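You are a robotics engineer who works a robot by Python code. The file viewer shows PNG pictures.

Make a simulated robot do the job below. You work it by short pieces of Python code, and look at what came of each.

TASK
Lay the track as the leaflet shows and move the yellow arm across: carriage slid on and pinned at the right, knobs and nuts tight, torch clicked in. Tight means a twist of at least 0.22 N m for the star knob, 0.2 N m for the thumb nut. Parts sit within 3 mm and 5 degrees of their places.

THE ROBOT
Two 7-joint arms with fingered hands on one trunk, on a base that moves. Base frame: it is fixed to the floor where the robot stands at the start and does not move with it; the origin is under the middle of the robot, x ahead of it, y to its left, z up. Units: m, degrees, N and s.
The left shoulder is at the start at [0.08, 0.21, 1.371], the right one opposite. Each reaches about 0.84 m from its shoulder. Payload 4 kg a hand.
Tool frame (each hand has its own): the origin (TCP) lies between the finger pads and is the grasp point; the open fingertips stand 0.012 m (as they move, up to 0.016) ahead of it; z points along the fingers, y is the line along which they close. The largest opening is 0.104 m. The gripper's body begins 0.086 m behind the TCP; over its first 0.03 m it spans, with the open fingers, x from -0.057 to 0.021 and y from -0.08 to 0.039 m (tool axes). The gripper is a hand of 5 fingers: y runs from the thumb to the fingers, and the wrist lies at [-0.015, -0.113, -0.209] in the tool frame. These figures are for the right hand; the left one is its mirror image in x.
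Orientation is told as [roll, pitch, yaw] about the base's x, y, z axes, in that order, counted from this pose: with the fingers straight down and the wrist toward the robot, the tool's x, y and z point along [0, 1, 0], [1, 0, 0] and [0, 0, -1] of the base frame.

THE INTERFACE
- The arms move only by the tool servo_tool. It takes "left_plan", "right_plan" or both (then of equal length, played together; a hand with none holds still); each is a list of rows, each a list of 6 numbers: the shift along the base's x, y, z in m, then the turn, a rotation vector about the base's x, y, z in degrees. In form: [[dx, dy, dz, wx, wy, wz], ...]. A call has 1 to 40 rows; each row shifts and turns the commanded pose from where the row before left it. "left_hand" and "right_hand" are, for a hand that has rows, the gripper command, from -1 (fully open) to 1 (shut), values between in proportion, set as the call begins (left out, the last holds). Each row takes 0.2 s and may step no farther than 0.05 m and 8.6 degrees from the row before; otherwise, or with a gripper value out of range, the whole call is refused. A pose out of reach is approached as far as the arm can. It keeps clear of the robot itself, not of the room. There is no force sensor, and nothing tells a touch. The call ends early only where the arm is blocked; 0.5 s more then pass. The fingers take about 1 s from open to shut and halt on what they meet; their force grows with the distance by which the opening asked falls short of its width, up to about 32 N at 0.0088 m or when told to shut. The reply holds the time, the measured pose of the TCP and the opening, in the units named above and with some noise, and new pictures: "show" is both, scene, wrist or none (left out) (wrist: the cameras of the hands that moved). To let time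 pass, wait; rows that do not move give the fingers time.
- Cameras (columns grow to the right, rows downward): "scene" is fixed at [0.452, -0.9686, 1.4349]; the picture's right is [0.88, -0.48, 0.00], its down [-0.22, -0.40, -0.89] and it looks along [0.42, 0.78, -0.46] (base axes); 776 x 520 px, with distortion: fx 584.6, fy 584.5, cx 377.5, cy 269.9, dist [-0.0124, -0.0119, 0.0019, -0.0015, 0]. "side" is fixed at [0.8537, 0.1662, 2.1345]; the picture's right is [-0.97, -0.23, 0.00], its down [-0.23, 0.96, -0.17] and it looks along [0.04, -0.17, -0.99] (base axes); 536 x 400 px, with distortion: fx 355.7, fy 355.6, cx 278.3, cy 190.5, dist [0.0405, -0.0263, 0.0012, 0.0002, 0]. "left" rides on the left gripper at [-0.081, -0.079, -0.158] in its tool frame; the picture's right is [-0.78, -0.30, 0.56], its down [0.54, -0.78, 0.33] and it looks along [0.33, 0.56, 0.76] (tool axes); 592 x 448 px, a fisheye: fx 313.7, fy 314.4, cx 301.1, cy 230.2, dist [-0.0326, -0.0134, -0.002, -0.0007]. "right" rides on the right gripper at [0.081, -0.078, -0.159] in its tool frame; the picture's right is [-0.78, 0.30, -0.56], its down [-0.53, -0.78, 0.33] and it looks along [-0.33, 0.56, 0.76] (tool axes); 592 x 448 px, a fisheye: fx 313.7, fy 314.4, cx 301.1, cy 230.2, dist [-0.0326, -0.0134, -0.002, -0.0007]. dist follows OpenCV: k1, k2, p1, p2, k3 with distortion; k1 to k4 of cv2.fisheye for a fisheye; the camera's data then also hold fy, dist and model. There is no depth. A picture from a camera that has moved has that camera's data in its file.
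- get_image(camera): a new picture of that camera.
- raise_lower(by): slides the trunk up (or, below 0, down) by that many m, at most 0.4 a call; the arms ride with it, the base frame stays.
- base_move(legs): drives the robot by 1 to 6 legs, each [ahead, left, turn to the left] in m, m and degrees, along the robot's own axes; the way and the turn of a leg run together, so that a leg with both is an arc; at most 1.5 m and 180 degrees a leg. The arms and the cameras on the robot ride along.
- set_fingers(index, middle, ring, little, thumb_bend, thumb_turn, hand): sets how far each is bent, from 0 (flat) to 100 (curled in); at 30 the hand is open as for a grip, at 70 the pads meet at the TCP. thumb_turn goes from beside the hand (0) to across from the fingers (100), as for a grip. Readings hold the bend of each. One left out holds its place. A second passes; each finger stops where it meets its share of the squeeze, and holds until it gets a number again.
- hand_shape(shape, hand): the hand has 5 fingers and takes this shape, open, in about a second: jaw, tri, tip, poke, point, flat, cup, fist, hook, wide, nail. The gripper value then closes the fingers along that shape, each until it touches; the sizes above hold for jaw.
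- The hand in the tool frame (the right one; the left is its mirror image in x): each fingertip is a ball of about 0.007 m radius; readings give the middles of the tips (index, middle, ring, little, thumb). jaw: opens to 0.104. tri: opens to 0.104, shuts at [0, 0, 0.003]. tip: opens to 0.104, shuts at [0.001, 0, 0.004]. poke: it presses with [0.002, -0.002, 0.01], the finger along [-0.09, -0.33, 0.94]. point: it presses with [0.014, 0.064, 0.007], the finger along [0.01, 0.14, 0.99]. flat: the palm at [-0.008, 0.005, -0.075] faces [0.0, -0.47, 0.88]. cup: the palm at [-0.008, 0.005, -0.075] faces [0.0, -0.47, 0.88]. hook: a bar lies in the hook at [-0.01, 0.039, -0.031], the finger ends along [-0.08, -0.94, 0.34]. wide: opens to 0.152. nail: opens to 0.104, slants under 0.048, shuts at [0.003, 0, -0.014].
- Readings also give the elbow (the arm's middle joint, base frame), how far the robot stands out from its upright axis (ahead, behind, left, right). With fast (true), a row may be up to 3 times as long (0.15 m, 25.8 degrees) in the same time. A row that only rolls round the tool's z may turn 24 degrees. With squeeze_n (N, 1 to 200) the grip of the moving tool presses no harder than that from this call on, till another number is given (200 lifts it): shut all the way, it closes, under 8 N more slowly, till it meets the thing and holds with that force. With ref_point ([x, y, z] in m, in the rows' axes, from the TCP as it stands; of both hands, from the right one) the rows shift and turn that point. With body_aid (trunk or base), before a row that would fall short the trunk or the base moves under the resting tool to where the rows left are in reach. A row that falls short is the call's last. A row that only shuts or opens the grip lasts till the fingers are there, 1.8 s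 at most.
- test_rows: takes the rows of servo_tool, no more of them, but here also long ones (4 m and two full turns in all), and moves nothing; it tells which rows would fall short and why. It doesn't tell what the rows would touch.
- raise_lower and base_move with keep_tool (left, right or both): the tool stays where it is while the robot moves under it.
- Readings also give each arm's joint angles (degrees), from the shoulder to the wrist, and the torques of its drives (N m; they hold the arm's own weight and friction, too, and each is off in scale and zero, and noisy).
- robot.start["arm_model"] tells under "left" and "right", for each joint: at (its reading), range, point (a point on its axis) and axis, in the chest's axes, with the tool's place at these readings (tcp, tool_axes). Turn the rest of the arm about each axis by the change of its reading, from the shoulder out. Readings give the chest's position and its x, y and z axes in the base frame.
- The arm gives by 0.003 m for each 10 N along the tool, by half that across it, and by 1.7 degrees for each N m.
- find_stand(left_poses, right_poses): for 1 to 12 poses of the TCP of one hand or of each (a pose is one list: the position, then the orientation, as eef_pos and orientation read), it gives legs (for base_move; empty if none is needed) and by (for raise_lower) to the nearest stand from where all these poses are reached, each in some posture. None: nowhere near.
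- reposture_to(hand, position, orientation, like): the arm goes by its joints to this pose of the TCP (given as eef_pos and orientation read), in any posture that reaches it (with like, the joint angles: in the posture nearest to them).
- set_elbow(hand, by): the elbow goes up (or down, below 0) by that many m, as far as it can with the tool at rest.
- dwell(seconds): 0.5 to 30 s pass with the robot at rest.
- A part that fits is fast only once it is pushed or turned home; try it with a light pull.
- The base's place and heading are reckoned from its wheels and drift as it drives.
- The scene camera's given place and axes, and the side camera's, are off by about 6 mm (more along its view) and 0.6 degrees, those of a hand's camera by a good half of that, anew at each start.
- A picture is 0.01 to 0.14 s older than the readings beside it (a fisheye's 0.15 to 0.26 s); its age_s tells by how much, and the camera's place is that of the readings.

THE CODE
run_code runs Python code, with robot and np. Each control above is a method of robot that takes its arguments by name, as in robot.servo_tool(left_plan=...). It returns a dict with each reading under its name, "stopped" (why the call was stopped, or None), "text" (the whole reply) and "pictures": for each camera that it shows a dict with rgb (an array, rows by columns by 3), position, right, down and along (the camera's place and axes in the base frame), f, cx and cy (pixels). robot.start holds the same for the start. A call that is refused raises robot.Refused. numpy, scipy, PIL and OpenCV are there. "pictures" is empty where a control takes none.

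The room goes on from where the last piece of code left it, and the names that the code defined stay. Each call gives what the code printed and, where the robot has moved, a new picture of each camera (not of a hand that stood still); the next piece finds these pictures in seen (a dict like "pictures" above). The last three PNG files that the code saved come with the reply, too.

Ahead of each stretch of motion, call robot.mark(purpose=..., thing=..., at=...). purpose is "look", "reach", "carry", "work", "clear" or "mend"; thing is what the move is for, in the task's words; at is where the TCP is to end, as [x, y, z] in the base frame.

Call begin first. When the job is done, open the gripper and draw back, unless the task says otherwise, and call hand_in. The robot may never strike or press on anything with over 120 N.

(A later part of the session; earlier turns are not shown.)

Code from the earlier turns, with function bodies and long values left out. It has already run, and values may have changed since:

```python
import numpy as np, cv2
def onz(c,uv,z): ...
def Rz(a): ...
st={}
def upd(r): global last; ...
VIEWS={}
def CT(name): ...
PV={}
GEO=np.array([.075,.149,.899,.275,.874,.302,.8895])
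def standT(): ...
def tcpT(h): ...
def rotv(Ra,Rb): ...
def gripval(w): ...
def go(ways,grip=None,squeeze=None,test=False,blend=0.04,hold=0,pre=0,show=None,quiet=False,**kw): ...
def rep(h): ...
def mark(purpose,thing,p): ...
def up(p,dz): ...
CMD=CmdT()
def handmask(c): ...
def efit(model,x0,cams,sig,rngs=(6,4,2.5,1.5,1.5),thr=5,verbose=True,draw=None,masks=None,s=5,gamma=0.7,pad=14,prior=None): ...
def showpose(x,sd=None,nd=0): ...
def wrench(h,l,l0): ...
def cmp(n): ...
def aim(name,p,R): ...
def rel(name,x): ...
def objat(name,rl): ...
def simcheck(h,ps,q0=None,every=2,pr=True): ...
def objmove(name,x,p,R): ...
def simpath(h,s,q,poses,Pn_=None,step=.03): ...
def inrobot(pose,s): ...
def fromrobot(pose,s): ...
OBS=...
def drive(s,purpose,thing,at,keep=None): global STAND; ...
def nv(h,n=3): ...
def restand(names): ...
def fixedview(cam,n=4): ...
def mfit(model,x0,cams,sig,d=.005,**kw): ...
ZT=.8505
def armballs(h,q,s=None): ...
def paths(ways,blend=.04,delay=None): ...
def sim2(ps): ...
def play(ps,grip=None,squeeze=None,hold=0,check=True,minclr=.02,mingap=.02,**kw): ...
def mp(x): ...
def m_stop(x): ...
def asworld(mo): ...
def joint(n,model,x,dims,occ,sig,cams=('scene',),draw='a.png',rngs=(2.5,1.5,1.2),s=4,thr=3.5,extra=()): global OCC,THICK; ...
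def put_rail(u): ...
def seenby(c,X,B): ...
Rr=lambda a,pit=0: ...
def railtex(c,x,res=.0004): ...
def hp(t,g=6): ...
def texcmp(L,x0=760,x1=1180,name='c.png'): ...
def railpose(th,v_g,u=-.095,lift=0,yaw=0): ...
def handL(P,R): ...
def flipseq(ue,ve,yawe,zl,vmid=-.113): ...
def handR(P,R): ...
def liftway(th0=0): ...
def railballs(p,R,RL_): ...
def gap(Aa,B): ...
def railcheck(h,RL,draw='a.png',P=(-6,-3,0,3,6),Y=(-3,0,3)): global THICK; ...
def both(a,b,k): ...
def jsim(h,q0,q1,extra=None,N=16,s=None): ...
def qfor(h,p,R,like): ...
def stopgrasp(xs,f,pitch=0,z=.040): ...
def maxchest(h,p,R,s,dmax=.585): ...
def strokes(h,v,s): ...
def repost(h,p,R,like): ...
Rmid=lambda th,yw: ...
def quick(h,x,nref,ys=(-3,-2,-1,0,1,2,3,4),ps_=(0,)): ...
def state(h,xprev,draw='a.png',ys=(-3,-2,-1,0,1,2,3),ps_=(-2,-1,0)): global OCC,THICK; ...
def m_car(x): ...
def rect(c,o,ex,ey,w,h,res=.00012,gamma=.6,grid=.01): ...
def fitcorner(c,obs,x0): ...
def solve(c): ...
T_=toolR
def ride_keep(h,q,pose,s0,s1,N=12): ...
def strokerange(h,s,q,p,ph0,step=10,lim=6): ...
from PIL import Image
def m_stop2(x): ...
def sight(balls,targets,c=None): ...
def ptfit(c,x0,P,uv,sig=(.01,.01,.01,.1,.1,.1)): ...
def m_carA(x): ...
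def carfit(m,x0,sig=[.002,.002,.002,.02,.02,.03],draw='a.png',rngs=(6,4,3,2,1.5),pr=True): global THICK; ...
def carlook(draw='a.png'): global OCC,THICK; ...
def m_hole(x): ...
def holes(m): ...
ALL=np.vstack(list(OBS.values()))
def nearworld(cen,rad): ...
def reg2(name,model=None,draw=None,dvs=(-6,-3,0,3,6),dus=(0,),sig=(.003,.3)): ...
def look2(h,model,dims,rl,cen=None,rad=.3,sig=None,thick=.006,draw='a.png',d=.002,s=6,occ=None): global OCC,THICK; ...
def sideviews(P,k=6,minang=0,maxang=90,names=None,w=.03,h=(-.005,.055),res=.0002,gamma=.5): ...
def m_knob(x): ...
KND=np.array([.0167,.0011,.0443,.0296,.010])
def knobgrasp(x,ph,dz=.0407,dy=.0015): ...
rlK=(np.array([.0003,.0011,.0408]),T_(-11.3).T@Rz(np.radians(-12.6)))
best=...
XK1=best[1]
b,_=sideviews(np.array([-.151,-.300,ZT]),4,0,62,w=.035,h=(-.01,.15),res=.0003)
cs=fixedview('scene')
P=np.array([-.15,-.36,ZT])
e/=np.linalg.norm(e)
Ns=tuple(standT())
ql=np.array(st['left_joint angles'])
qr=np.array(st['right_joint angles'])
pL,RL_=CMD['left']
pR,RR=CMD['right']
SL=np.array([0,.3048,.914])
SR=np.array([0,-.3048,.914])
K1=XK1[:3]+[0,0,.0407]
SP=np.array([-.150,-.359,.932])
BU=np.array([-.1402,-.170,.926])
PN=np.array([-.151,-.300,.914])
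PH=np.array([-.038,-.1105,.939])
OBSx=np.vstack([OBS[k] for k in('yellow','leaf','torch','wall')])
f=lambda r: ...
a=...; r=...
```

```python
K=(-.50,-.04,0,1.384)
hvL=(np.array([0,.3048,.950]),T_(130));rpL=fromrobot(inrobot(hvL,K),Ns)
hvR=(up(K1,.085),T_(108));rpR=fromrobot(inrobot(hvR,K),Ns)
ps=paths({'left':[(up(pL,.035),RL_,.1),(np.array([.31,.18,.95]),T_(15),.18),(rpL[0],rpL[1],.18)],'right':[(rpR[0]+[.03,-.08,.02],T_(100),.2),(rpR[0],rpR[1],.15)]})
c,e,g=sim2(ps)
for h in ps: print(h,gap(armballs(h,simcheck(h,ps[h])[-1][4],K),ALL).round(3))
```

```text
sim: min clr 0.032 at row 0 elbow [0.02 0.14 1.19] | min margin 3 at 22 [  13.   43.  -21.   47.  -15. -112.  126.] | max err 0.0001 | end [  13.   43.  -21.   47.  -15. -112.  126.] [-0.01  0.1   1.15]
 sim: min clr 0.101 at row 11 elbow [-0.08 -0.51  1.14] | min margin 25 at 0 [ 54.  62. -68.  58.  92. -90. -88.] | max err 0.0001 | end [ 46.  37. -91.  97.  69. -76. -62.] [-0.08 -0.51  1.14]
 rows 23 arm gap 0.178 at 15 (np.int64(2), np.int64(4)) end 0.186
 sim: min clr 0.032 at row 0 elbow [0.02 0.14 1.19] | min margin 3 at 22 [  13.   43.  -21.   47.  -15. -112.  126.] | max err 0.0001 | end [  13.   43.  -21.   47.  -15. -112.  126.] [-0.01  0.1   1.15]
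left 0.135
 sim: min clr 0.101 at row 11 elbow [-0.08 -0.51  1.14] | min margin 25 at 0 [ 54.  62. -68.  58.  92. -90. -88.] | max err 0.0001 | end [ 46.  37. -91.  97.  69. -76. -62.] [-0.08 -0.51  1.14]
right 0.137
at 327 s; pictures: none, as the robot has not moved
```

```python
hvL=(np.array([0,.3048,.948]),T_(115));rpL=fromrobot(inrobot(hvL,K),Ns)
ps=paths({'left':[(up(pL,.035),RL_,.1),(np.array([.31,.18,.95]),T_(15),.18),(rpL[0],rpL[1],.18)],'right':[(rpR[0]+[.03,-.08,.02],T_(100),.2),(rpR[0],rpR[1],.15)]})
mark('carry','star knob',hvL[0])
play(ps,grip={'right':gripval(.054)})
r=drive(K[:3],'carry','star knob',hvL[0]);print(r.get('stopped'))
upd(robot.dwell(seconds=.5))
OCC=[];nr=nv('right');reg2(nr,dvs=(-8,-4,0,4,8),dus=(-5,0,5),sig=(.005,.4),draw='b.png')
restand([nr]);cmp(nr)
```

```text
sim: min clr 0.032 at row 0 elbow [0.02 0.14 1.19] | min margin 7 at 20 [  17.   37.  -26.   56.  -18. -108.  114.] | max err 0.0001 | end [  17.   37.  -26.   56.  -18. -108.  114.] [-0.03  0.11  1.13]
 sim: min clr 0.101 at row 11 elbow [-0.08 -0.51  1.14] | min margin 25 at 0 [ 54.  62. -68.  58.  92. -90. -88.] | max err 0.0001 | end [ 46.  37. -91.  97.  69. -76. -62.] [-0.08 -0.51  1.14]
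 rows 21 arm gap 0.177 at 16 (np.int64(2), np.int64(4)) end 0.179
left t 332.6 p [233.3 186.2 949.9] err mm [ 1.4 -1.6  1.5] deg [0.14 0.18 0.4 ] w 0.029 elbow [-0.03  0.11  1.13] q [16.9, 37.6, -27.3, 56.9, -17.0, -109.1, 115.0] cz 1.3837
right t 332.6 p [  60.4 -179.5  975.4] err mm [ 0.6 -4.3 -1.2] deg [ 0.26  0.19 -0.2 ] w 0.0518 elbow [-0.09 -0.51  1.14] q [47.6, 36.0, -90.7, 97.0, 68.9, -77.2, -62.9] cz 1.3837
legs [[-0.232  0.116  0.08 ]] stand [-0.504 -0.037 -0.08   1.384] t 335.1
None
n 465 of 473 mad 0.19 inl 0.95
R146 [-175.   -60.4  974.7] cmd [1.6 5.2 2.4] [-0.52  0.08 -0.18] cam [0.9 0.1 1.9] [-0.2   0.27 -0.29] read [2.4 0.5 1.2] [-0.29  0.36 -0.28]
stand shift [ 1.58 -0.18 -0.28] [-0.505 -0.039  0.195  1.383]
R146 [-175.   -60.4  974.7] cmd [0.3 4.8 2.4] [-0.52  0.08  0.1 ] cam [-0.4 -0.3  1.9] [-0.2   0.27 -0.01] read [1.2 0.1 1.2] [-0.29  0.36 -0.  ]
at 336 s; pictures: scene, right, left, side, b.png
```

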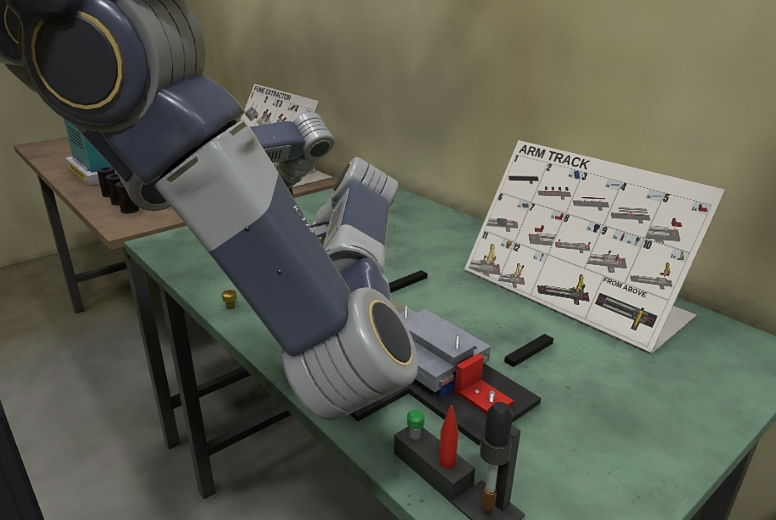

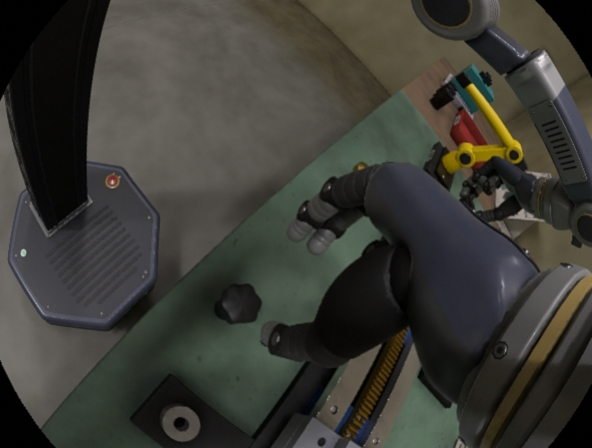

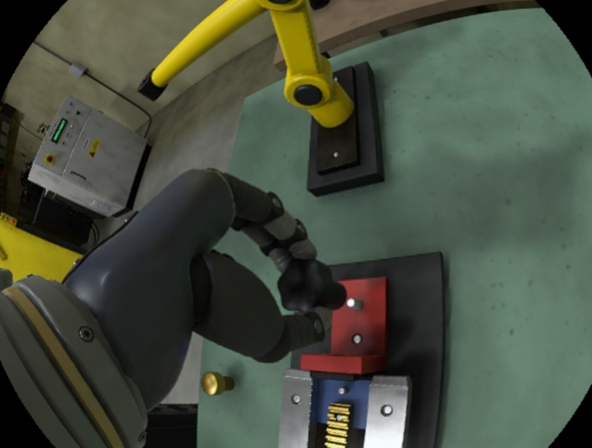

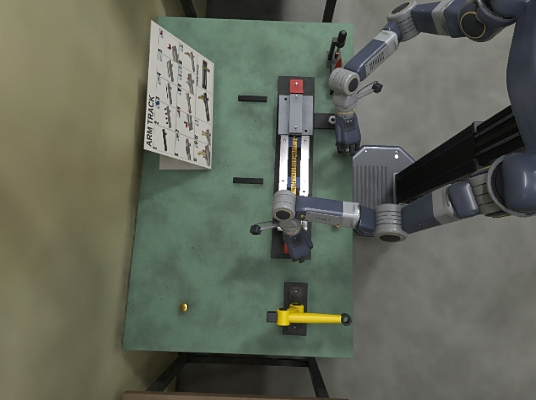

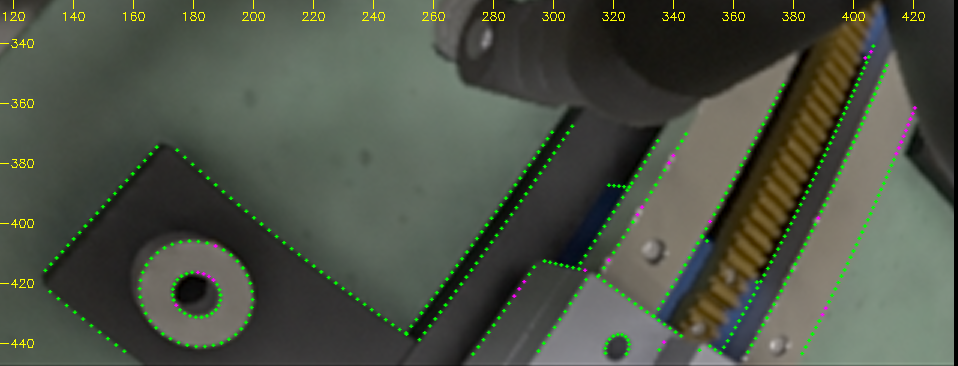

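```python
CMD['right']=(tcpT('right')[0]+[0,0,.001],CMD['right'][1]);VIEWS[nr]['cmd']=CMD.b['right']
THICK=.003
xk1,sd=mfit(m_knob,XK1,[CT(nr)],[.004,.004,0,0,0,.1]+[0]*5,d=.002,thr=2.5,draw='c.png',s=8,masks=[handmask(CT(nr))]);showpose(xk1[:6],sd)
n,x=look2('left',m_knob,KND,rlK,cen=(0,.3),rad=.2,sig=[.0015,.0015,.001,.03,.03,.06],thick=.003,s=9)
```

```text
n 91 of 98 mad 0.22 inl 0.95
pos [-172.65  -59.55  850.5 ] rpy [ 0.    0.   47.94] dims [] sd [0.1  0.11 0.  ] [0.   0.   1.03]
n 227 of 367 mad 0.28 inl 0.81
L147 [ -1.9 305.8 948.4] cmd [-3.8  1.5 -0.2] [-0.35 -0.08 -0.26] cam [-1.2 -1.5  1.1] [-0.19  0.05  0.09] read [-2.2 -0.5  1.5] [-0.17  0.    0.14]
n 52 of 65 mad 0.12 inl 0.98
pos [ -3.43 306.6  906.2 ] rpy [ -0.64   0.05 113.  ] dims [] sd [0.33 0.19 0.6 ] [0.4  0.52 1.4 ]
 slip mm [ 0.8 -0.   1.4] deg [ 0.4 -0.6  1.2] torq [0.18, 12.07, 0.88, 4.09, -0.74, -0.24, -0.02]
at 336 s; pictures: c.png, b.png, a.png
```

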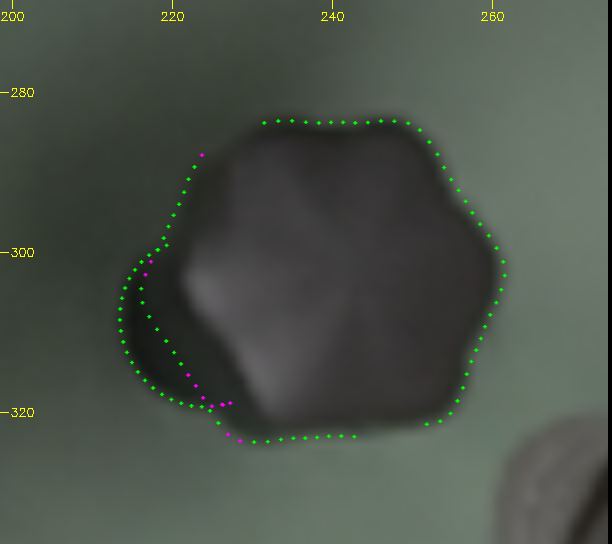

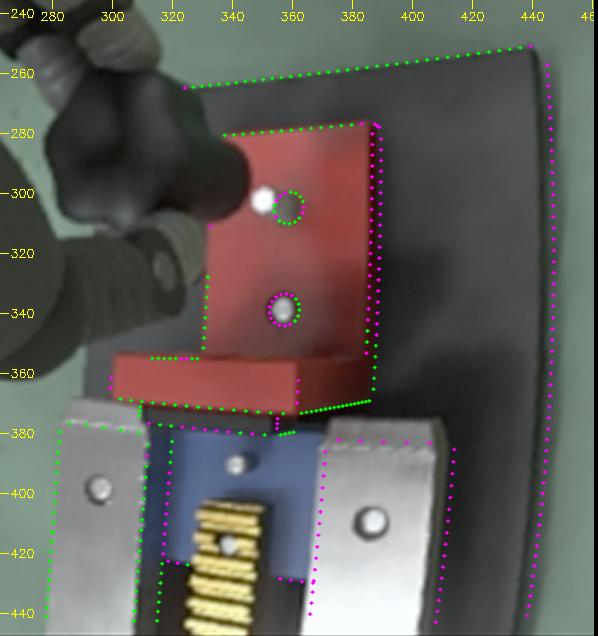

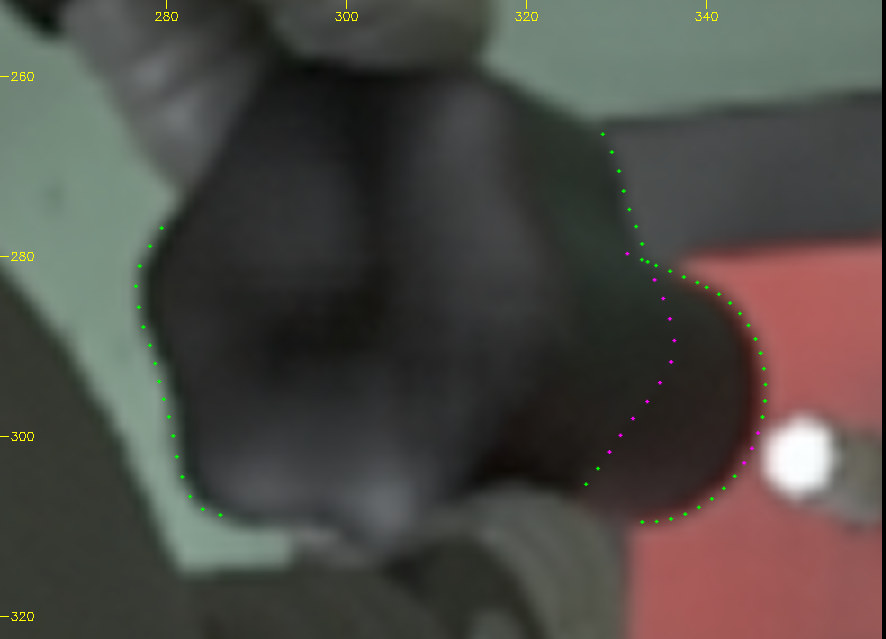

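```python
PV.pop(n,None);mo=m_knob(np.r_[objat(n,rlK),KND]);OCC=[(mo[0],mo[1],[np.array([-.02,.02,-.02,.02,.028,.046]),np.array([-.011,.011,-.011,.011,-.001,.03])])]
reg2(n,nearworld((0,.3),.2),draw='b.png',dvs=(-3,0,3),dus=(-6,-3,0,3,6),sig=(.004,.4))
THICK=.003
x,sd=efit(m_knob,np.r_[objat(n,rlK),KND],[CT(n)],[.0015,.0015,.0003,.02,.02,.06]+[0]*5,rngs=(2,1.5),thr=3,masks=[handmask(CT(n))]);showpose(x[:6],sd);print(rel(n,x)[0]*1000)
for z in(.883,.884,.885,.886):print(z,(np.array(onz(CT(n),(350.3,302.3),z))*1000).round(1))
print(GEO)
```

```text
n 333 of 364 mad 0.28 inl 0.83
L147 [  0.4 306.5 949.9] cmd [-6.1  0.8 -1.7] [ 0.28 -0.58 -0.37] cam [-3.5 -2.2 -0.3] [ 0.45 -0.45 -0.03] read [-4.5 -1.2  0. ] [ 0.47 -0.5   0.03]
n 54 of 65 mad 0.21 inl 0.87
pos [ -0.92 306.64 908.95] rpy [  0.58   0.06 114.12] dims [] sd [0.22 0.15 0.29] [0.35 0.53 1.48]
[ 0.6523  0.6573 40.914 ]
0.883 [ -0.4 305.4 883. ]
0.884 [  0.1 305.2 884. ]
0.885 [  0.6 305.1 885. ]
0.886 [  1.1 304.9 886. ]
[0.0759 0.15   0.8935 0.2767 0.8688 0.3047 0.8838]
at 336 s; pictures: b.png
```

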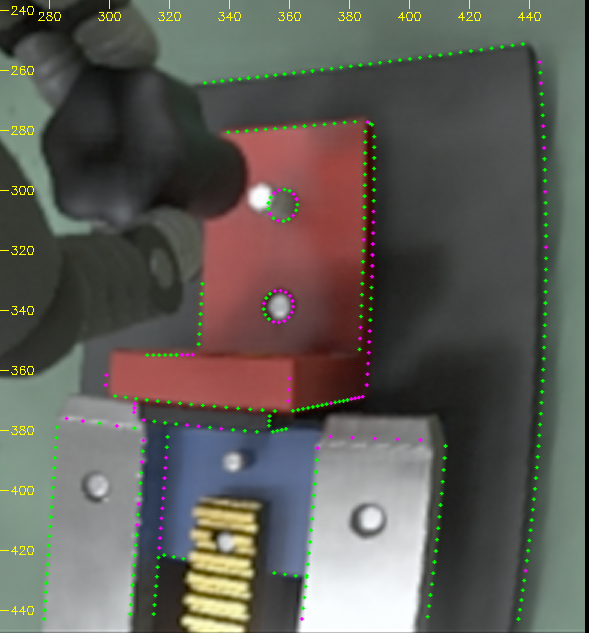

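```python
rlK=(np.array([.0004,.0009,.0409]),rel(n,x)[1]);xm=np.r_[objat(n,rlK)[:3],np.radians([.3,0]),x[5]]
STL=np.array([.0001,.3051,.884])
cL=objmove(n,xm,up(STL,.0035),Rz(x[5]))
g=knobgrasp(xk1,np.degrees(xk1[5])+60-1,dy=.001);cR=aim(nr,*g);print(cL[0]-CMD['left'][0],cR[0]-CMD['right'][0])
mark('carry','star knob',cL[0])
play(paths({'left':[(up(cL[0],.008),cL[1],.03),(cL[0],cL[1],.02)],'right':[(up(cR[0],.03),cR[1],.1),(cR[0],cR[1],.06)]},blend=.005),hold=3)
def knobreg(n,cen,rl,rad=.2,draw='b.png'):
    global OCC
    mo=m_knob(np.r_[objat(n,rl),KND]);OCC=[(mo[0],mo[1],[np.array([-.02,.02,-.02,.02,.028,.046]),np.array([-.011,.011,-.011,.011,-.001,.03])])]
    reg2(n,nearworld(cen,rad),draw=draw,dvs=(-3,0,3),dus=(-4,0,4),sig=(.003,.3))
def knobfit(n,rl,draw='a.png',sz=.0003):
    global THICK
    THICK=.003
    x,sd=efit(m_knob,np.r_[objat(n,rl),KND],[CT(n)],[.0015,.0015,sz,.02,.02,.06]+[0]*5,rngs=(3,2,1.5),thr=3,masks=[handmask(CT(n))],draw=draw,s=8);showpose(x[:6],sd);r=rel(n,x);print('  rel',(r[0]*1000).round(1),np.degrees(rotv(rl[1],r[1])).round(1));return x
pv=PV[n].copy();n=nv('left');PV[n]=pv;knobreg(n,(0,.3),rlK);x=knobfit(n,rlK)
m=nv('right');PV[m]=PV[nr].copy();THICK=.003
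xk1b,sd=mfit(m_knob,xk1,[CT(m)],[.003,.003,.002,0,0,.05]+[0]*5,d=.002,thr=2.5,draw='c.png',s=8,masks=[handmask(CT(m))]);showpose(xk1b[:6],sd);rlK1=rel(m,xk1b);print(rlK1[0]*1000)
```

```text
[ 0.0007 -0.002  -0.0215] [ 0.0027 -0.0001 -0.0835]
 sim: min clr 0.134 at row 0 elbow [-0.27  0.23  1.13] | min margin 7 at 0 [  17.   37.  -27.   56.  -17. -108.  115.] | max err 0.0 | end [  16.   37.  -27.   53.  -17. -105.  117.] [-0.27  0.23  1.13]
 sim: min clr 0.131 at row 5 elbow [-0.33 -0.38  1.13] | min margin 39 at 0 [ 47.  36. -91.  95.  68. -76. -64.] | max err 0.0 | end [ 47.  31. -94.  84.  66. -68. -73.] [-0.33 -0.38  1.13]
 rows 6 arm gap 0.186 at 0 (np.int64(2), np.int64(4)) end 0.214
left t 338.2 p [ -2.3 303.  928.4] err mm [ 2.7 -2.3  1.7] deg [0.1  0.49 0.4 ] w 0.0278 elbow [-0.27  0.23  1.13] q [15.7, 37.2, -26.9, 53.0, -16.8, -105.7, 117.1] cz 1.3833
right t 338.2 p [-171.7  -61.7  892.2] err mm [-0.5 -1.3 -1.2] deg [ 0.52  0.23 -0.34] w 0.0518 elbow [-0.34 -0.38  1.12] q [49.3, 29.7, -95.1, 84.2, 65.6, -68.9, -73.5] cz 1.3833
n 288 of 318 mad 0.26 inl 0.85
L148 [  0.3 305.  928.4] cmd [-5.3  0.4 -1.6] [ 0.41 -0.91 -0.33] cam [-0.9 -3.9  0.1] [ 0.46 -0.35  0.08] read [-2.6 -1.9  0. ] [ 0.52 -0.41  0.07]
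n 55 of 64 mad 0.23 inl 0.76
pos [ -1.16 304.99 887.37] rpy [  0.98   0.16 113.54] dims [] sd [0.2  0.15 0.29] [0.36 0.55 1.67]
  rel [ 0.8  0.6 41. ] [0.1 0.4 0.5]
n 97 of 107 mad 0.23 inl 0.77
pos [-172.53  -59.45  848.46] rpy [ 0.    0.   47.48] dims [] sd [0.16 0.31 0.47] [0.   0.   0.85]
[-0.4704  1.2129 42.4531]
at 338 s; pictures: scene, right, left, side, b.png, a.png, c.png
```

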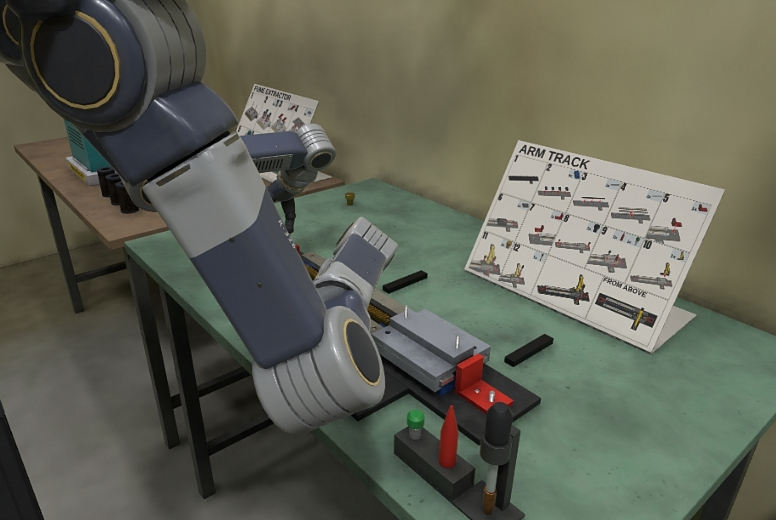

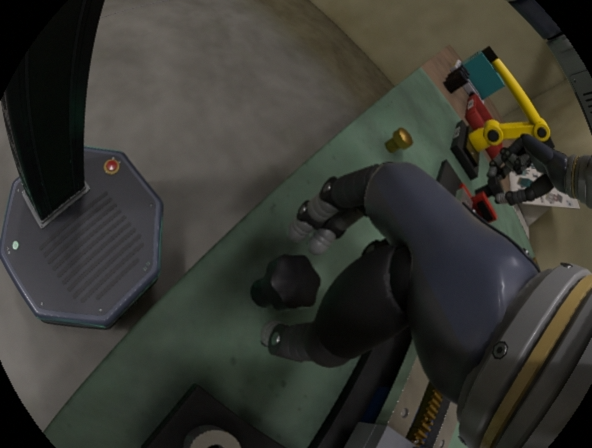

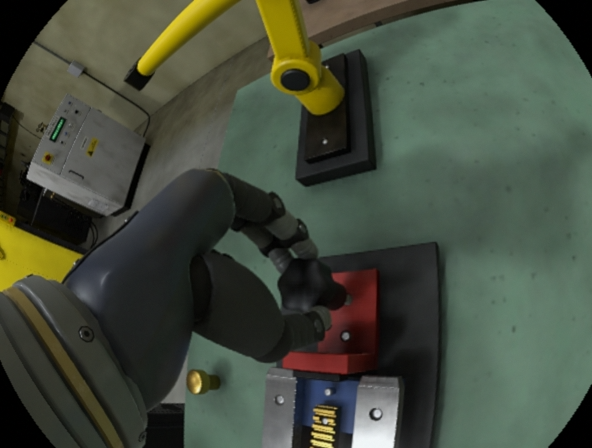

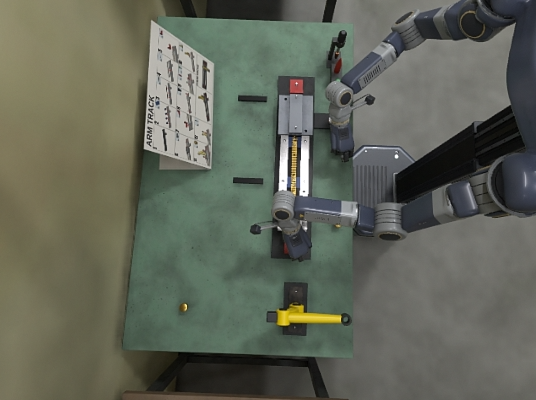

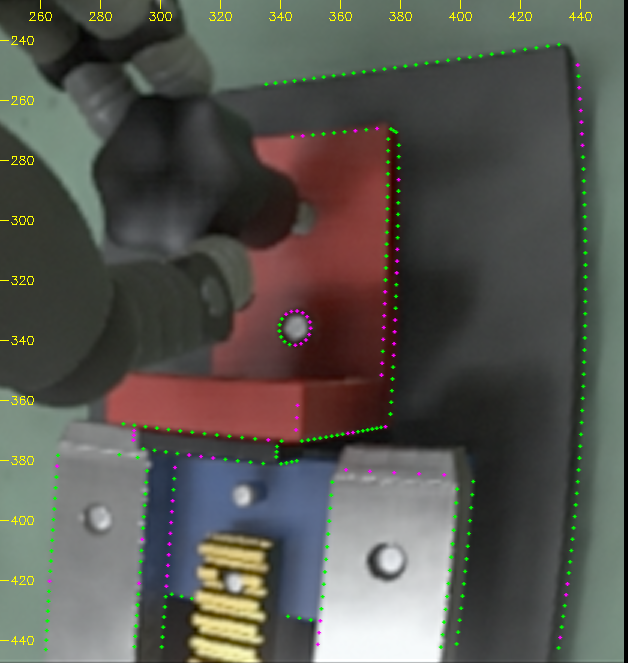

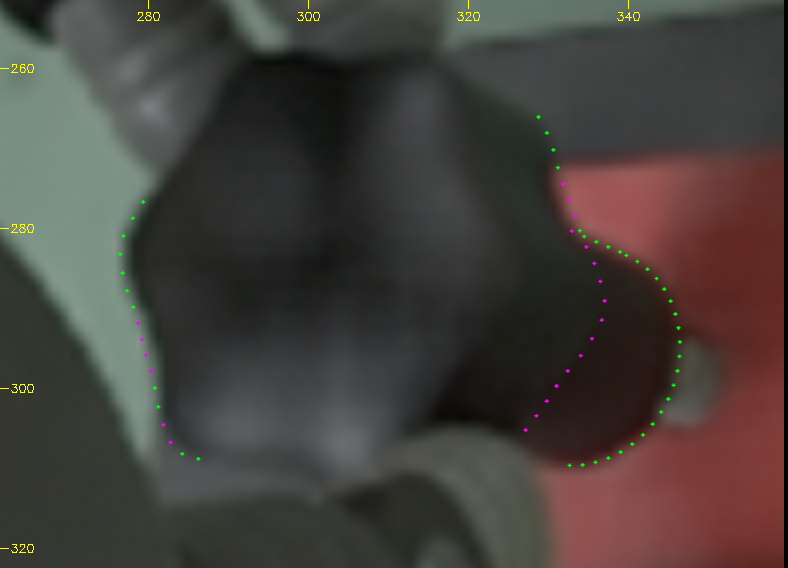

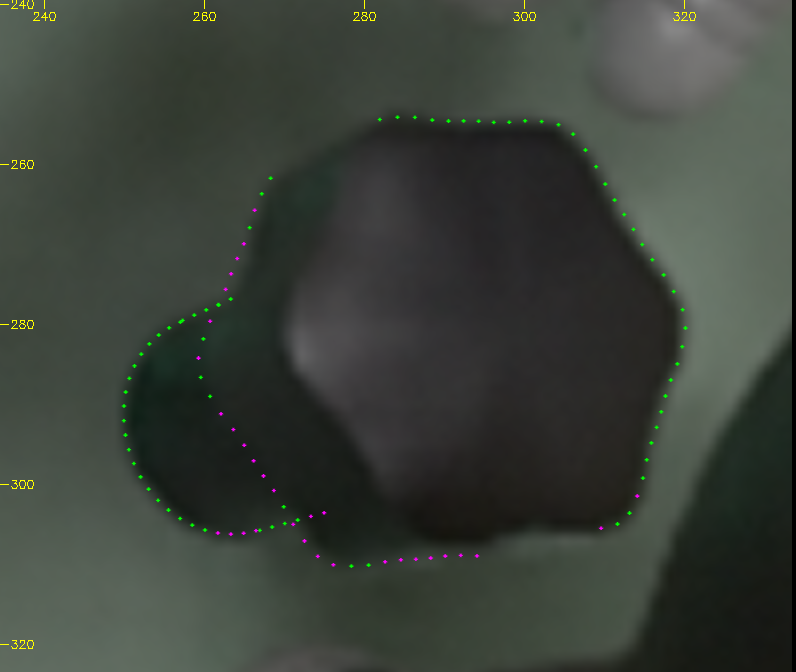

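```python
print((np.array(onz(CT(n),(344.8,335.8),.8695))*1000).round(1))
pL,RL_=CMD['left'];pR,RR=CMD['right'];L0=dict(st)
mark('work','star knob',pL+[.0007,0,-.006])
go({'left':[(pL+[.0007,0,-.002],RL_,.012),(pL+[.0007,0,-.006],RL_,.01)],'right':[(pR+[0,0,-.0005],RR,.01)]},grip={'right':1},squeeze=14,hold=5,blend=.001,quiet=True);rep('left');rep('right')
print(wrench('left',st,L0)[:2],st['right_fingertips'])
pv=PV[n].copy();n=nv('left');PV[n]=pv;knobreg(n,(0,.3),rlK);x=knobfit(n,rlK,sz=.001)
rlK1=(np.array([0,.0006,.041]),rlK1[1]);m=nv('right');PV[m]=PV[nr].copy();x1=knobfit(m,rlK1,draw='c.png')
```

```text
[ -0.1 277.  869.5]
left t 340.3 p [  0.2 302.7 922.6] err mm [ 4.5 -2.7  1.9] deg [0.15 0.4  0.4 ] w 0.0275 elbow [-0.26  0.22  1.14] q [15.3, 37.3, -26.7, 51.6, -16.7, -104.6, 117.6] cz 1.3833
right t 340.3 p [-172.3  -61.2  891.3] err mm [-1.1 -0.8 -1.6] deg [ 0.52  0.23 -0.34] w 0.0281 elbow [-0.34 -0.38  1.12] q [49.4, 29.7, -95.1, 84.1, 65.6, -68.8, -73.7] cz 1.3833
(array([ 3.8928, -0.5518, -0.0322]), array([0.1922, 0.7371, 0.4212])) [[0.0088, 0.0195, 0.0037], [-0.0097, 0.0205, 0.0045], [-0.0253, -0.0075, -0.0633], [-0.0364, -0.0068, -0.0687], [0.0006, -0.0235, 0.0029]]
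n 288 of 317 mad 0.26 inl 0.83
L150 [  1.5 304.1 922.3] cmd [-5.9  1.3 -1.5] [ 0.32 -0.95 -0.3 ] cam [-2.7 -2.9  1.1] [ 0.29 -0.43  0.02] read [-1.4 -1.4  0.3] [ 0.47 -0.55  0.09]
n 56 of 68 mad 0.14 inl 0.82
pos [  0.55 304.35 881.38] rpy [  0.1    0.04 113.66] dims [] sd [0.35 0.17 0.66] [0.39 0.54 1.52]
  rel [ 0.3  0.6 40.9] [ 0.1 -0.5  0.4]
n 57 of 66 mad 0.25 inl 0.91
pos [-171.95  -60.28  848.28] rpy [ 0.13  0.32 47.87] dims [] sd [0.16 0.22 0.28] [0.44 0.42 1.32]
  rel [-0.3  0.9 41. ] [ 0.   0.4 -0.4]
at 340 s; pictures: scene, right, left, side, b.png, a.png, c.png
```

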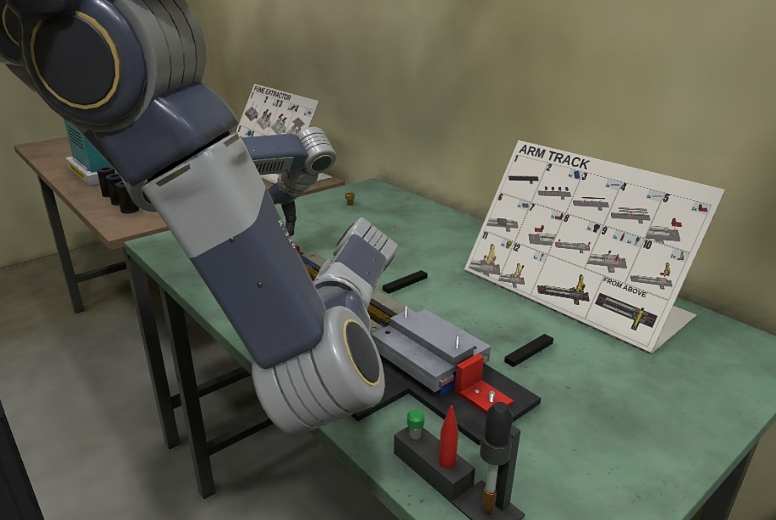

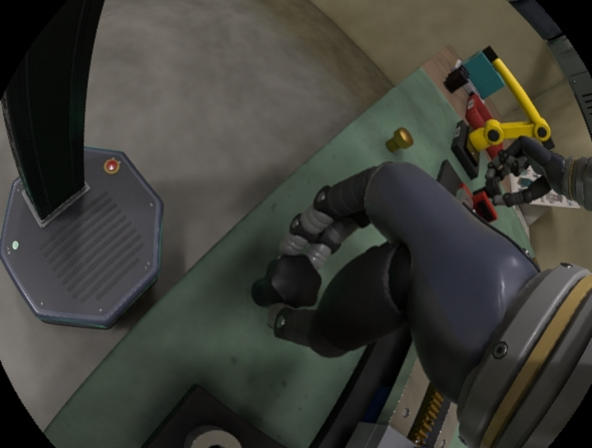

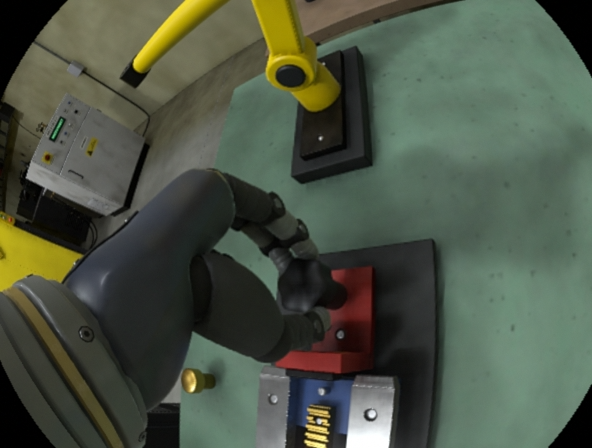

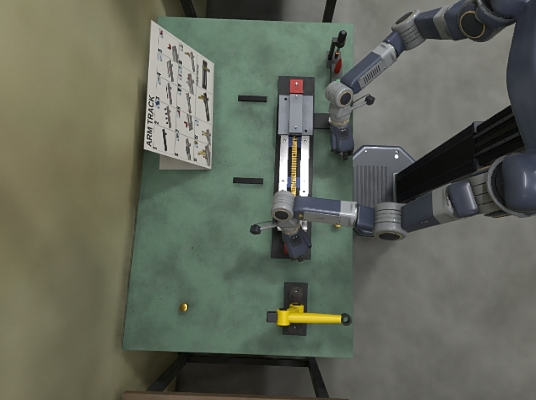

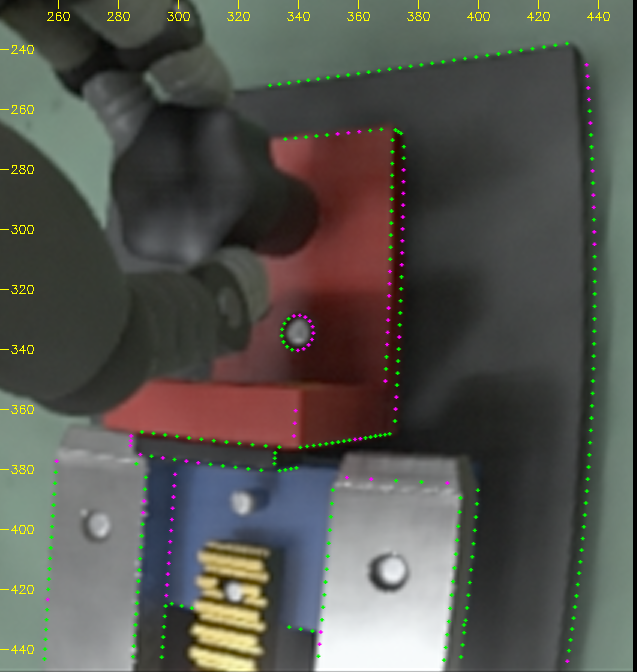

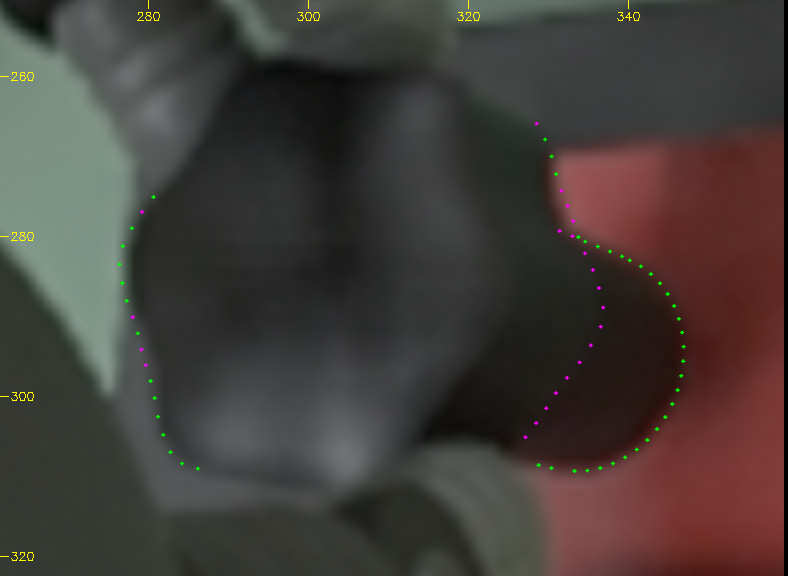

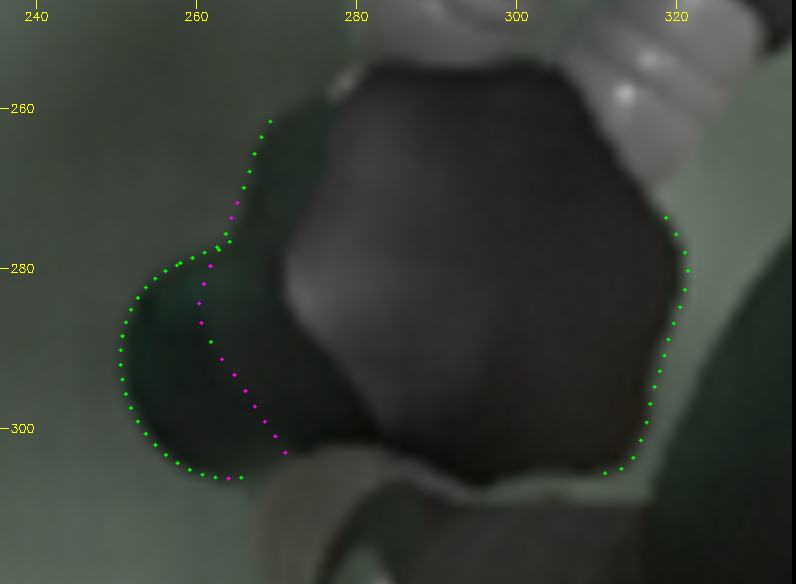

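```python
rlK1=(np.array([0,.0006,.0402]),rel(m,x1)[1]);STR=np.array([-.0003,-.3048,.884])
pL,RL_=CMD['left'];pR,RR=CMD['right'];L1=dict(st)
hvR=(STR+[0,0,.024+.0402],T_(133))
mark('carry','star knob',hvR[0])
ps=paths({'left':[(pL+[-.0004,.0005,-.005],RL_,.01)],'right':[(up(pR,.075),RR,.15),(np.array([-.05,-.27,.968]),T_(128),.2),(hvR[0],hvR[1],.1)]})
play(ps,hold=3)
print(wrench('left',st,L1)[:2])
pv=PV[n].copy();n=nv('left');PV[n]=pv;knobreg(n,(0,.3),rlK,draw=None);x=knobfit(n,rlK,sz=.001)
m=nv('right');knobreg(m,(0,-.3),rlK1);x1=knobfit(m,rlK1,draw='c.png')
```

```text
sim: min clr 0.137 at row 2 elbow [-0.27  0.23  1.13] | min margin 11 at 0 [  16.   37.  -27.   52.  -17. -104.  117.] | max err 0.0 | end [  16.   37.  -27.   51.  -17. -103.  117.] [-0.27  0.23  1.13]
 sim: min clr 0.113 at row 8 elbow [-0.26 -0.43  1.21] | min margin 16 at 12 [  28.   63.  -76.   27.   91.  -99. -136.] | max err 0.0001 | end [  28.   63.  -76.   27.   91.  -99. -136.] [-0.2  -0.39  1.24]
 rows 13 arm gap 0.189 at 2 (np.int64(2), np.int64(4)) end 0.27
left t 344.4 p [ -1.4 301.8 918.5] err mm [ 3.3 -4.   2.8] deg [0.15 0.4  0.4 ] w 0.0278 elbow [-0.27  0.23  1.13] q [15.4, 36.9, -26.7, 51.2, -16.8, -103.8, 117.9] cz 1.3841
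right t 344.4 p [  -2.1 -307.1  947.5] err mm [-1.8 -2.3 -0.7] deg [ 0.09  0.63 -0.3 ] w 0.0283 elbow [-0.2  -0.39  1.24] q [29.2, 62.3, -74.8, 27.6, 90.1, -99.2, -135.6] cz 1.3841
(array([-0.0078, -0.4611, -0.6892]), array([ 0.1785,  0.0094, -0.0539]))
n 282 of 308 mad 0.29 inl 0.83
L152 [  0.8 304.4 917. ] cmd [-5.5  1.4 -1.2] [ 0.29 -1.04 -0.35] cam [-1.5 -1.6  0. ] [ 0.25 -0.54  0.02] read [-2.2 -2.6  1.5] [ 0.43 -0.64  0.05]
n 55 of 65 mad 0.15 inl 0.93
pos [ -0.15 304.95 875.59] rpy [ -0.04   0.01 113.47] dims [] sd [0.34 0.18 0.63] [0.39 0.5  1.4 ]
  rel [ 0.   0.8 41.4] [ 0.2 -0.7  0.6]
n 347 of 374 mad 0.16 inl 0.86
R153 [  -1.2 -305.8  947.2] cmd [0.9 1.  1. ] [-0.14 -0.61  0.58] cam [-0.3 -0.8  0.1] [0.02 0.04 0.28] read [-0.9 -1.3  0.3] [-0.05  0.02  0.28]
n 54 of 66 mad 0.18 inl 0.76
pos [  -2.34 -305.74  906.97] rpy [ 1.28  0.85 71.19] dims [] sd [0.12 0.21 0.29] [0.54 0.47 1.63]
  rel [ 0.6  0.5 40.3] [-0.4  0.6  2.2]
at 344 s; pictures: scene, right, left, side, a.png, b.png, c.png
```

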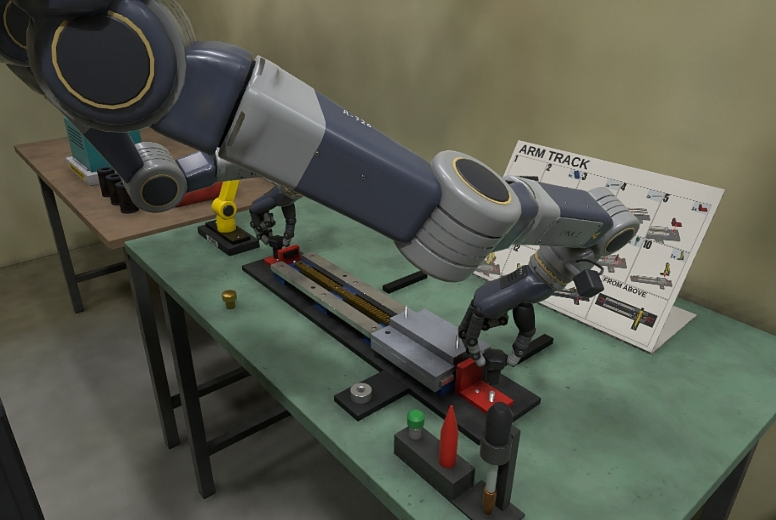

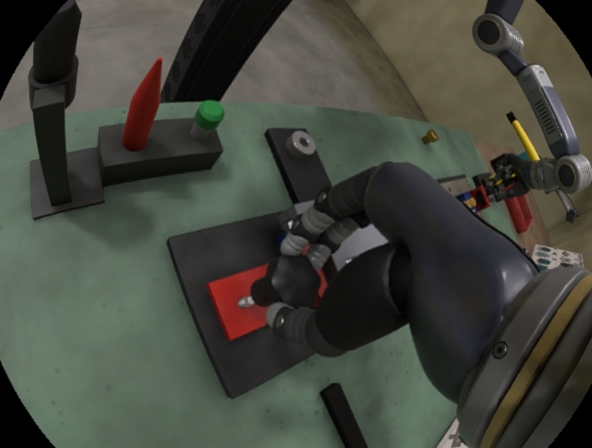

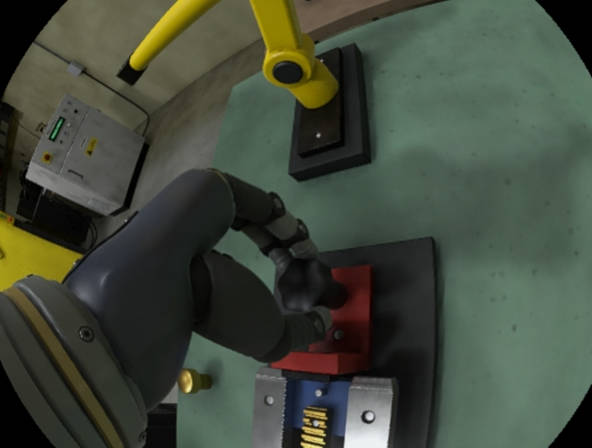

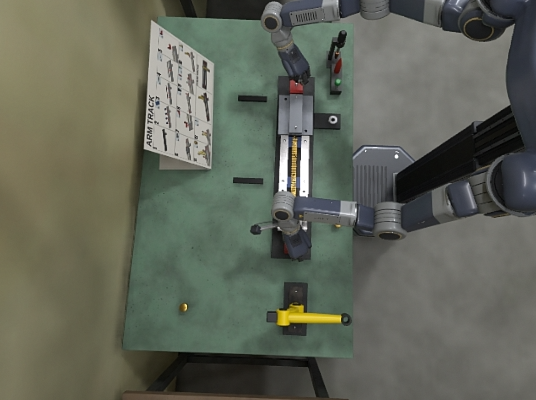

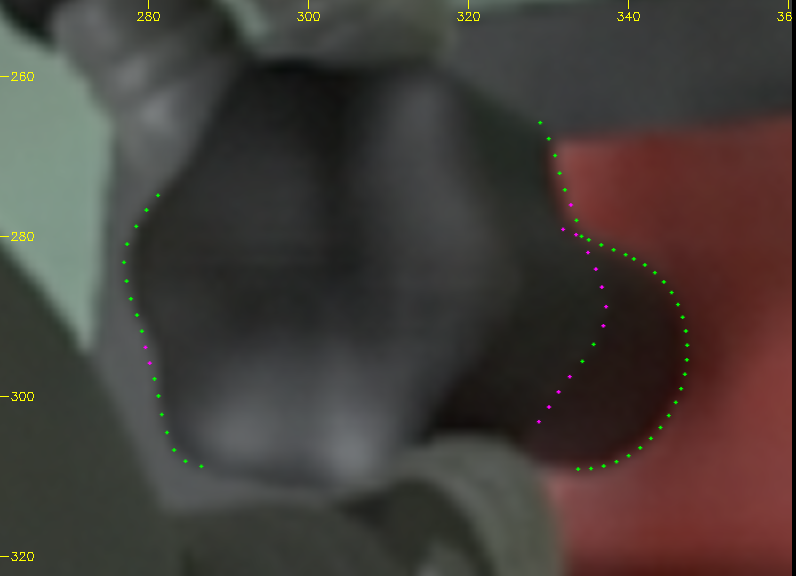

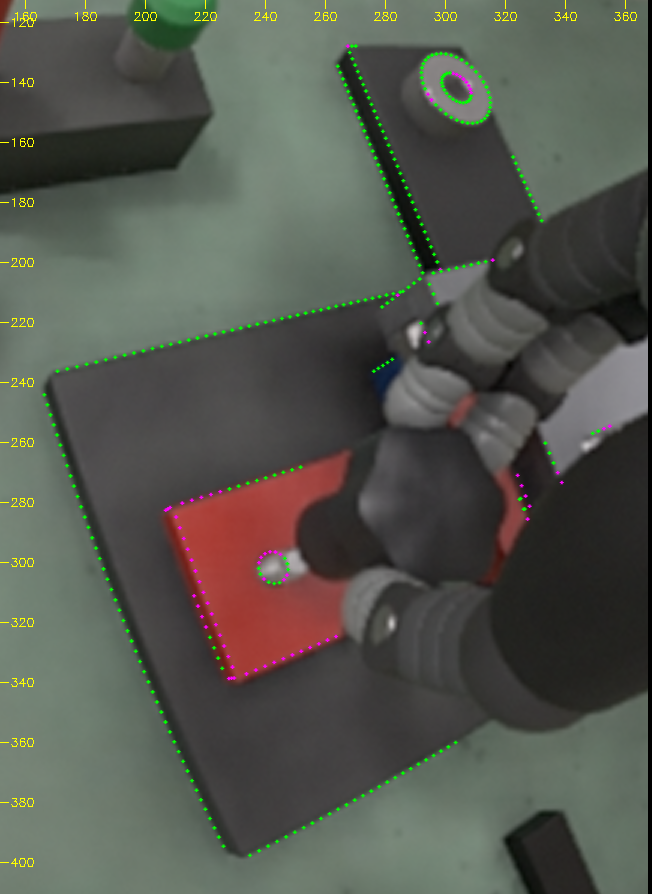

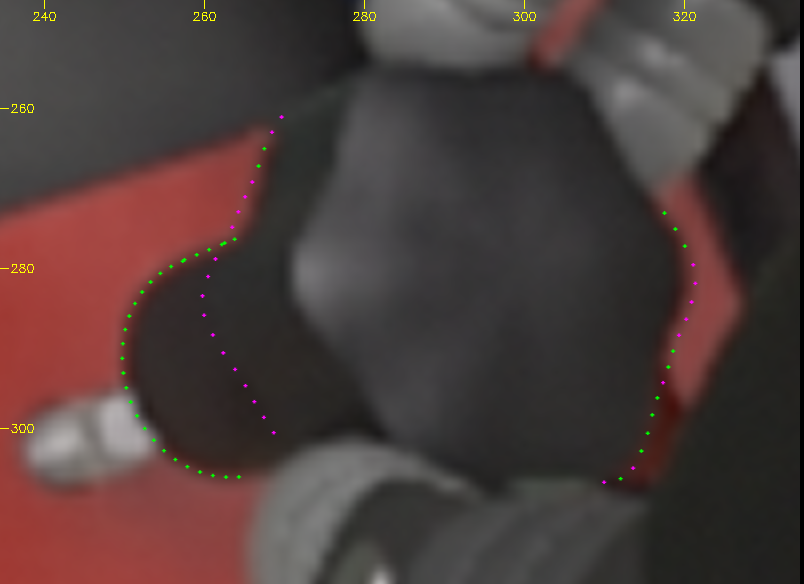

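```python
x1j=joint(m,m_knob,x1,KND,None,[.0015,.0015,.0015,.02,.02,.04],s=4,rngs=(1.5,1.2),draw='b.png');print(rel(m,x1j)[0]*1000)
xm=x1j.copy();xm[:3]=(x1j[:3]+x1[:3])/2;xm[3:5]*=.5
rlK1=rel(m,xm)
cR=objmove(m,xm,up(STR,.003),Rz(xm[5]));print(cR[0]-CMD['right'][0])
pL,RL_=CMD['left'];L1=dict(st)
mark('work','star knob',cR[0])
play(paths({'left':[(pL+[0,0,-.004],RL_,.006)],'right':[(up(cR[0],.008),cR[1],.03),(cR[0],cR[1],.02)]},blend=.004),hold=3,check=False)
print(wrench('left',st,L1)[:2])
pv=PV[n].copy();n=nv('left');PV[n]=pv;knobreg(n,(0,.3),rlK,draw=None);x=knobfit(n,rlK,sz=.001)
pv=PV[m].copy();m=nv('right');PV[m]=pv;knobreg(m,(0,-.3),rlK1,draw=None);x1=knobfit(m,rlK1,draw=None);x1j=joint(m,m_knob,x1,KND,None,[.0015,.0015,.0015,.02,.02,.04],s=4,rngs=(1.5,1.2),draw='c.png')
```

```text
n 2060 of 2225 mad 0.15 inl 0.89
 adj [[0.23, -0.06, -0.04, 0.0, 0.04, 0.02], [1.84, -0.19, -1.86, 0.06, 0.02, 0.07]]
pos [  -2.3  -304.91  905.42] rpy [ 1.18  0.59 71.81] dims [] sd [0.15 0.22 0.3 ] [0.29 0.25 1.03]
[-0.0306  1.0965 41.7873]
[ 0.0016  0.0005 -0.0192]
left t 345.9 p [ -2.1 302.7 915.6] err mm [ 2.7 -3.2  3.9] deg [0.24 0.44 0.4 ] w 0.0285 elbow [-0.27  0.23  1.13] q [15.2, 37.0, -26.6, 50.6, -16.8, -103.3, 118.2] cz 1.3841
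right t 345.9 p [   1.  -304.8  928.2] err mm [-0.3 -0.5 -0.8] deg [ 0.05  0.65 -0.41] w 0.0263 elbow [-0.2  -0.38  1.23] q [26.4, 61.5, -74.2, 22.4, 89.7, -97.0, -139.0] cz 1.3841
(array([1.4879, 1.7174, 3.6228]), array([0.0338, 0.271 , 0.1871]))
n 273 of 305 mad 0.24 inl 0.85
L154 [  0.8 304.5 915.2] cmd [-5.6  1.3 -3.4] [ 0.14 -0.88 -0.33] cam [-1.4 -2.9 -0. ] [ 0.3  -0.52 -0.05] read [-2.9 -1.8  0.4] [ 0.38 -0.43  0.07]
n 53 of 65 mad 0.12 inl 0.96
pos [ -0.01 305.2  874.  ] rpy [ -0.22   0.15 113.59] dims [] sd [0.33 0.17 0.62] [0.4  0.54 1.45]
  rel [ 0.1  0.8 41.2] [ 0.4 -0.7  0.5]
n 360 of 395 mad 0.18 inl 0.88
R155 [   0.3 -304.7  928.4] cmd [0.9 0.4 0.6] [-0.28 -0.45  0.62] cam [0.5 0.1 0.7] [-0.15  0.15  0.29] read [ 0.7 -0.1 -0.2] [-0.23  0.19  0.22]
n 58 of 66 mad 0.16 inl 0.9
pos [   0.82 -303.56  887.3 ] rpy [-0.86 -0.23 73.01] dims [] sd [0.12 0.22 0.28] [0.4  0.41 1.36]
  rel [-0.9  0.4 41.1] [ 0.6 -0.4 -1.3]
n 2147 of 2320 mad 0.16 inl 0.9
 adj [[0.83, 0.43, 0.13, -0.1, 0.16, 0.07], [1.81, -0.18, -1.73, 0.06, 0.02, 0.07]]
pos [   0.92 -302.5   885.63] rpy [-0.46 -0.34 72.64] dims [] sd [0.15 0.2  0.27] [0.29 0.26 1.04]
at 346 s; pictures: scene, right, side, b.png, a.png, c.png
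```

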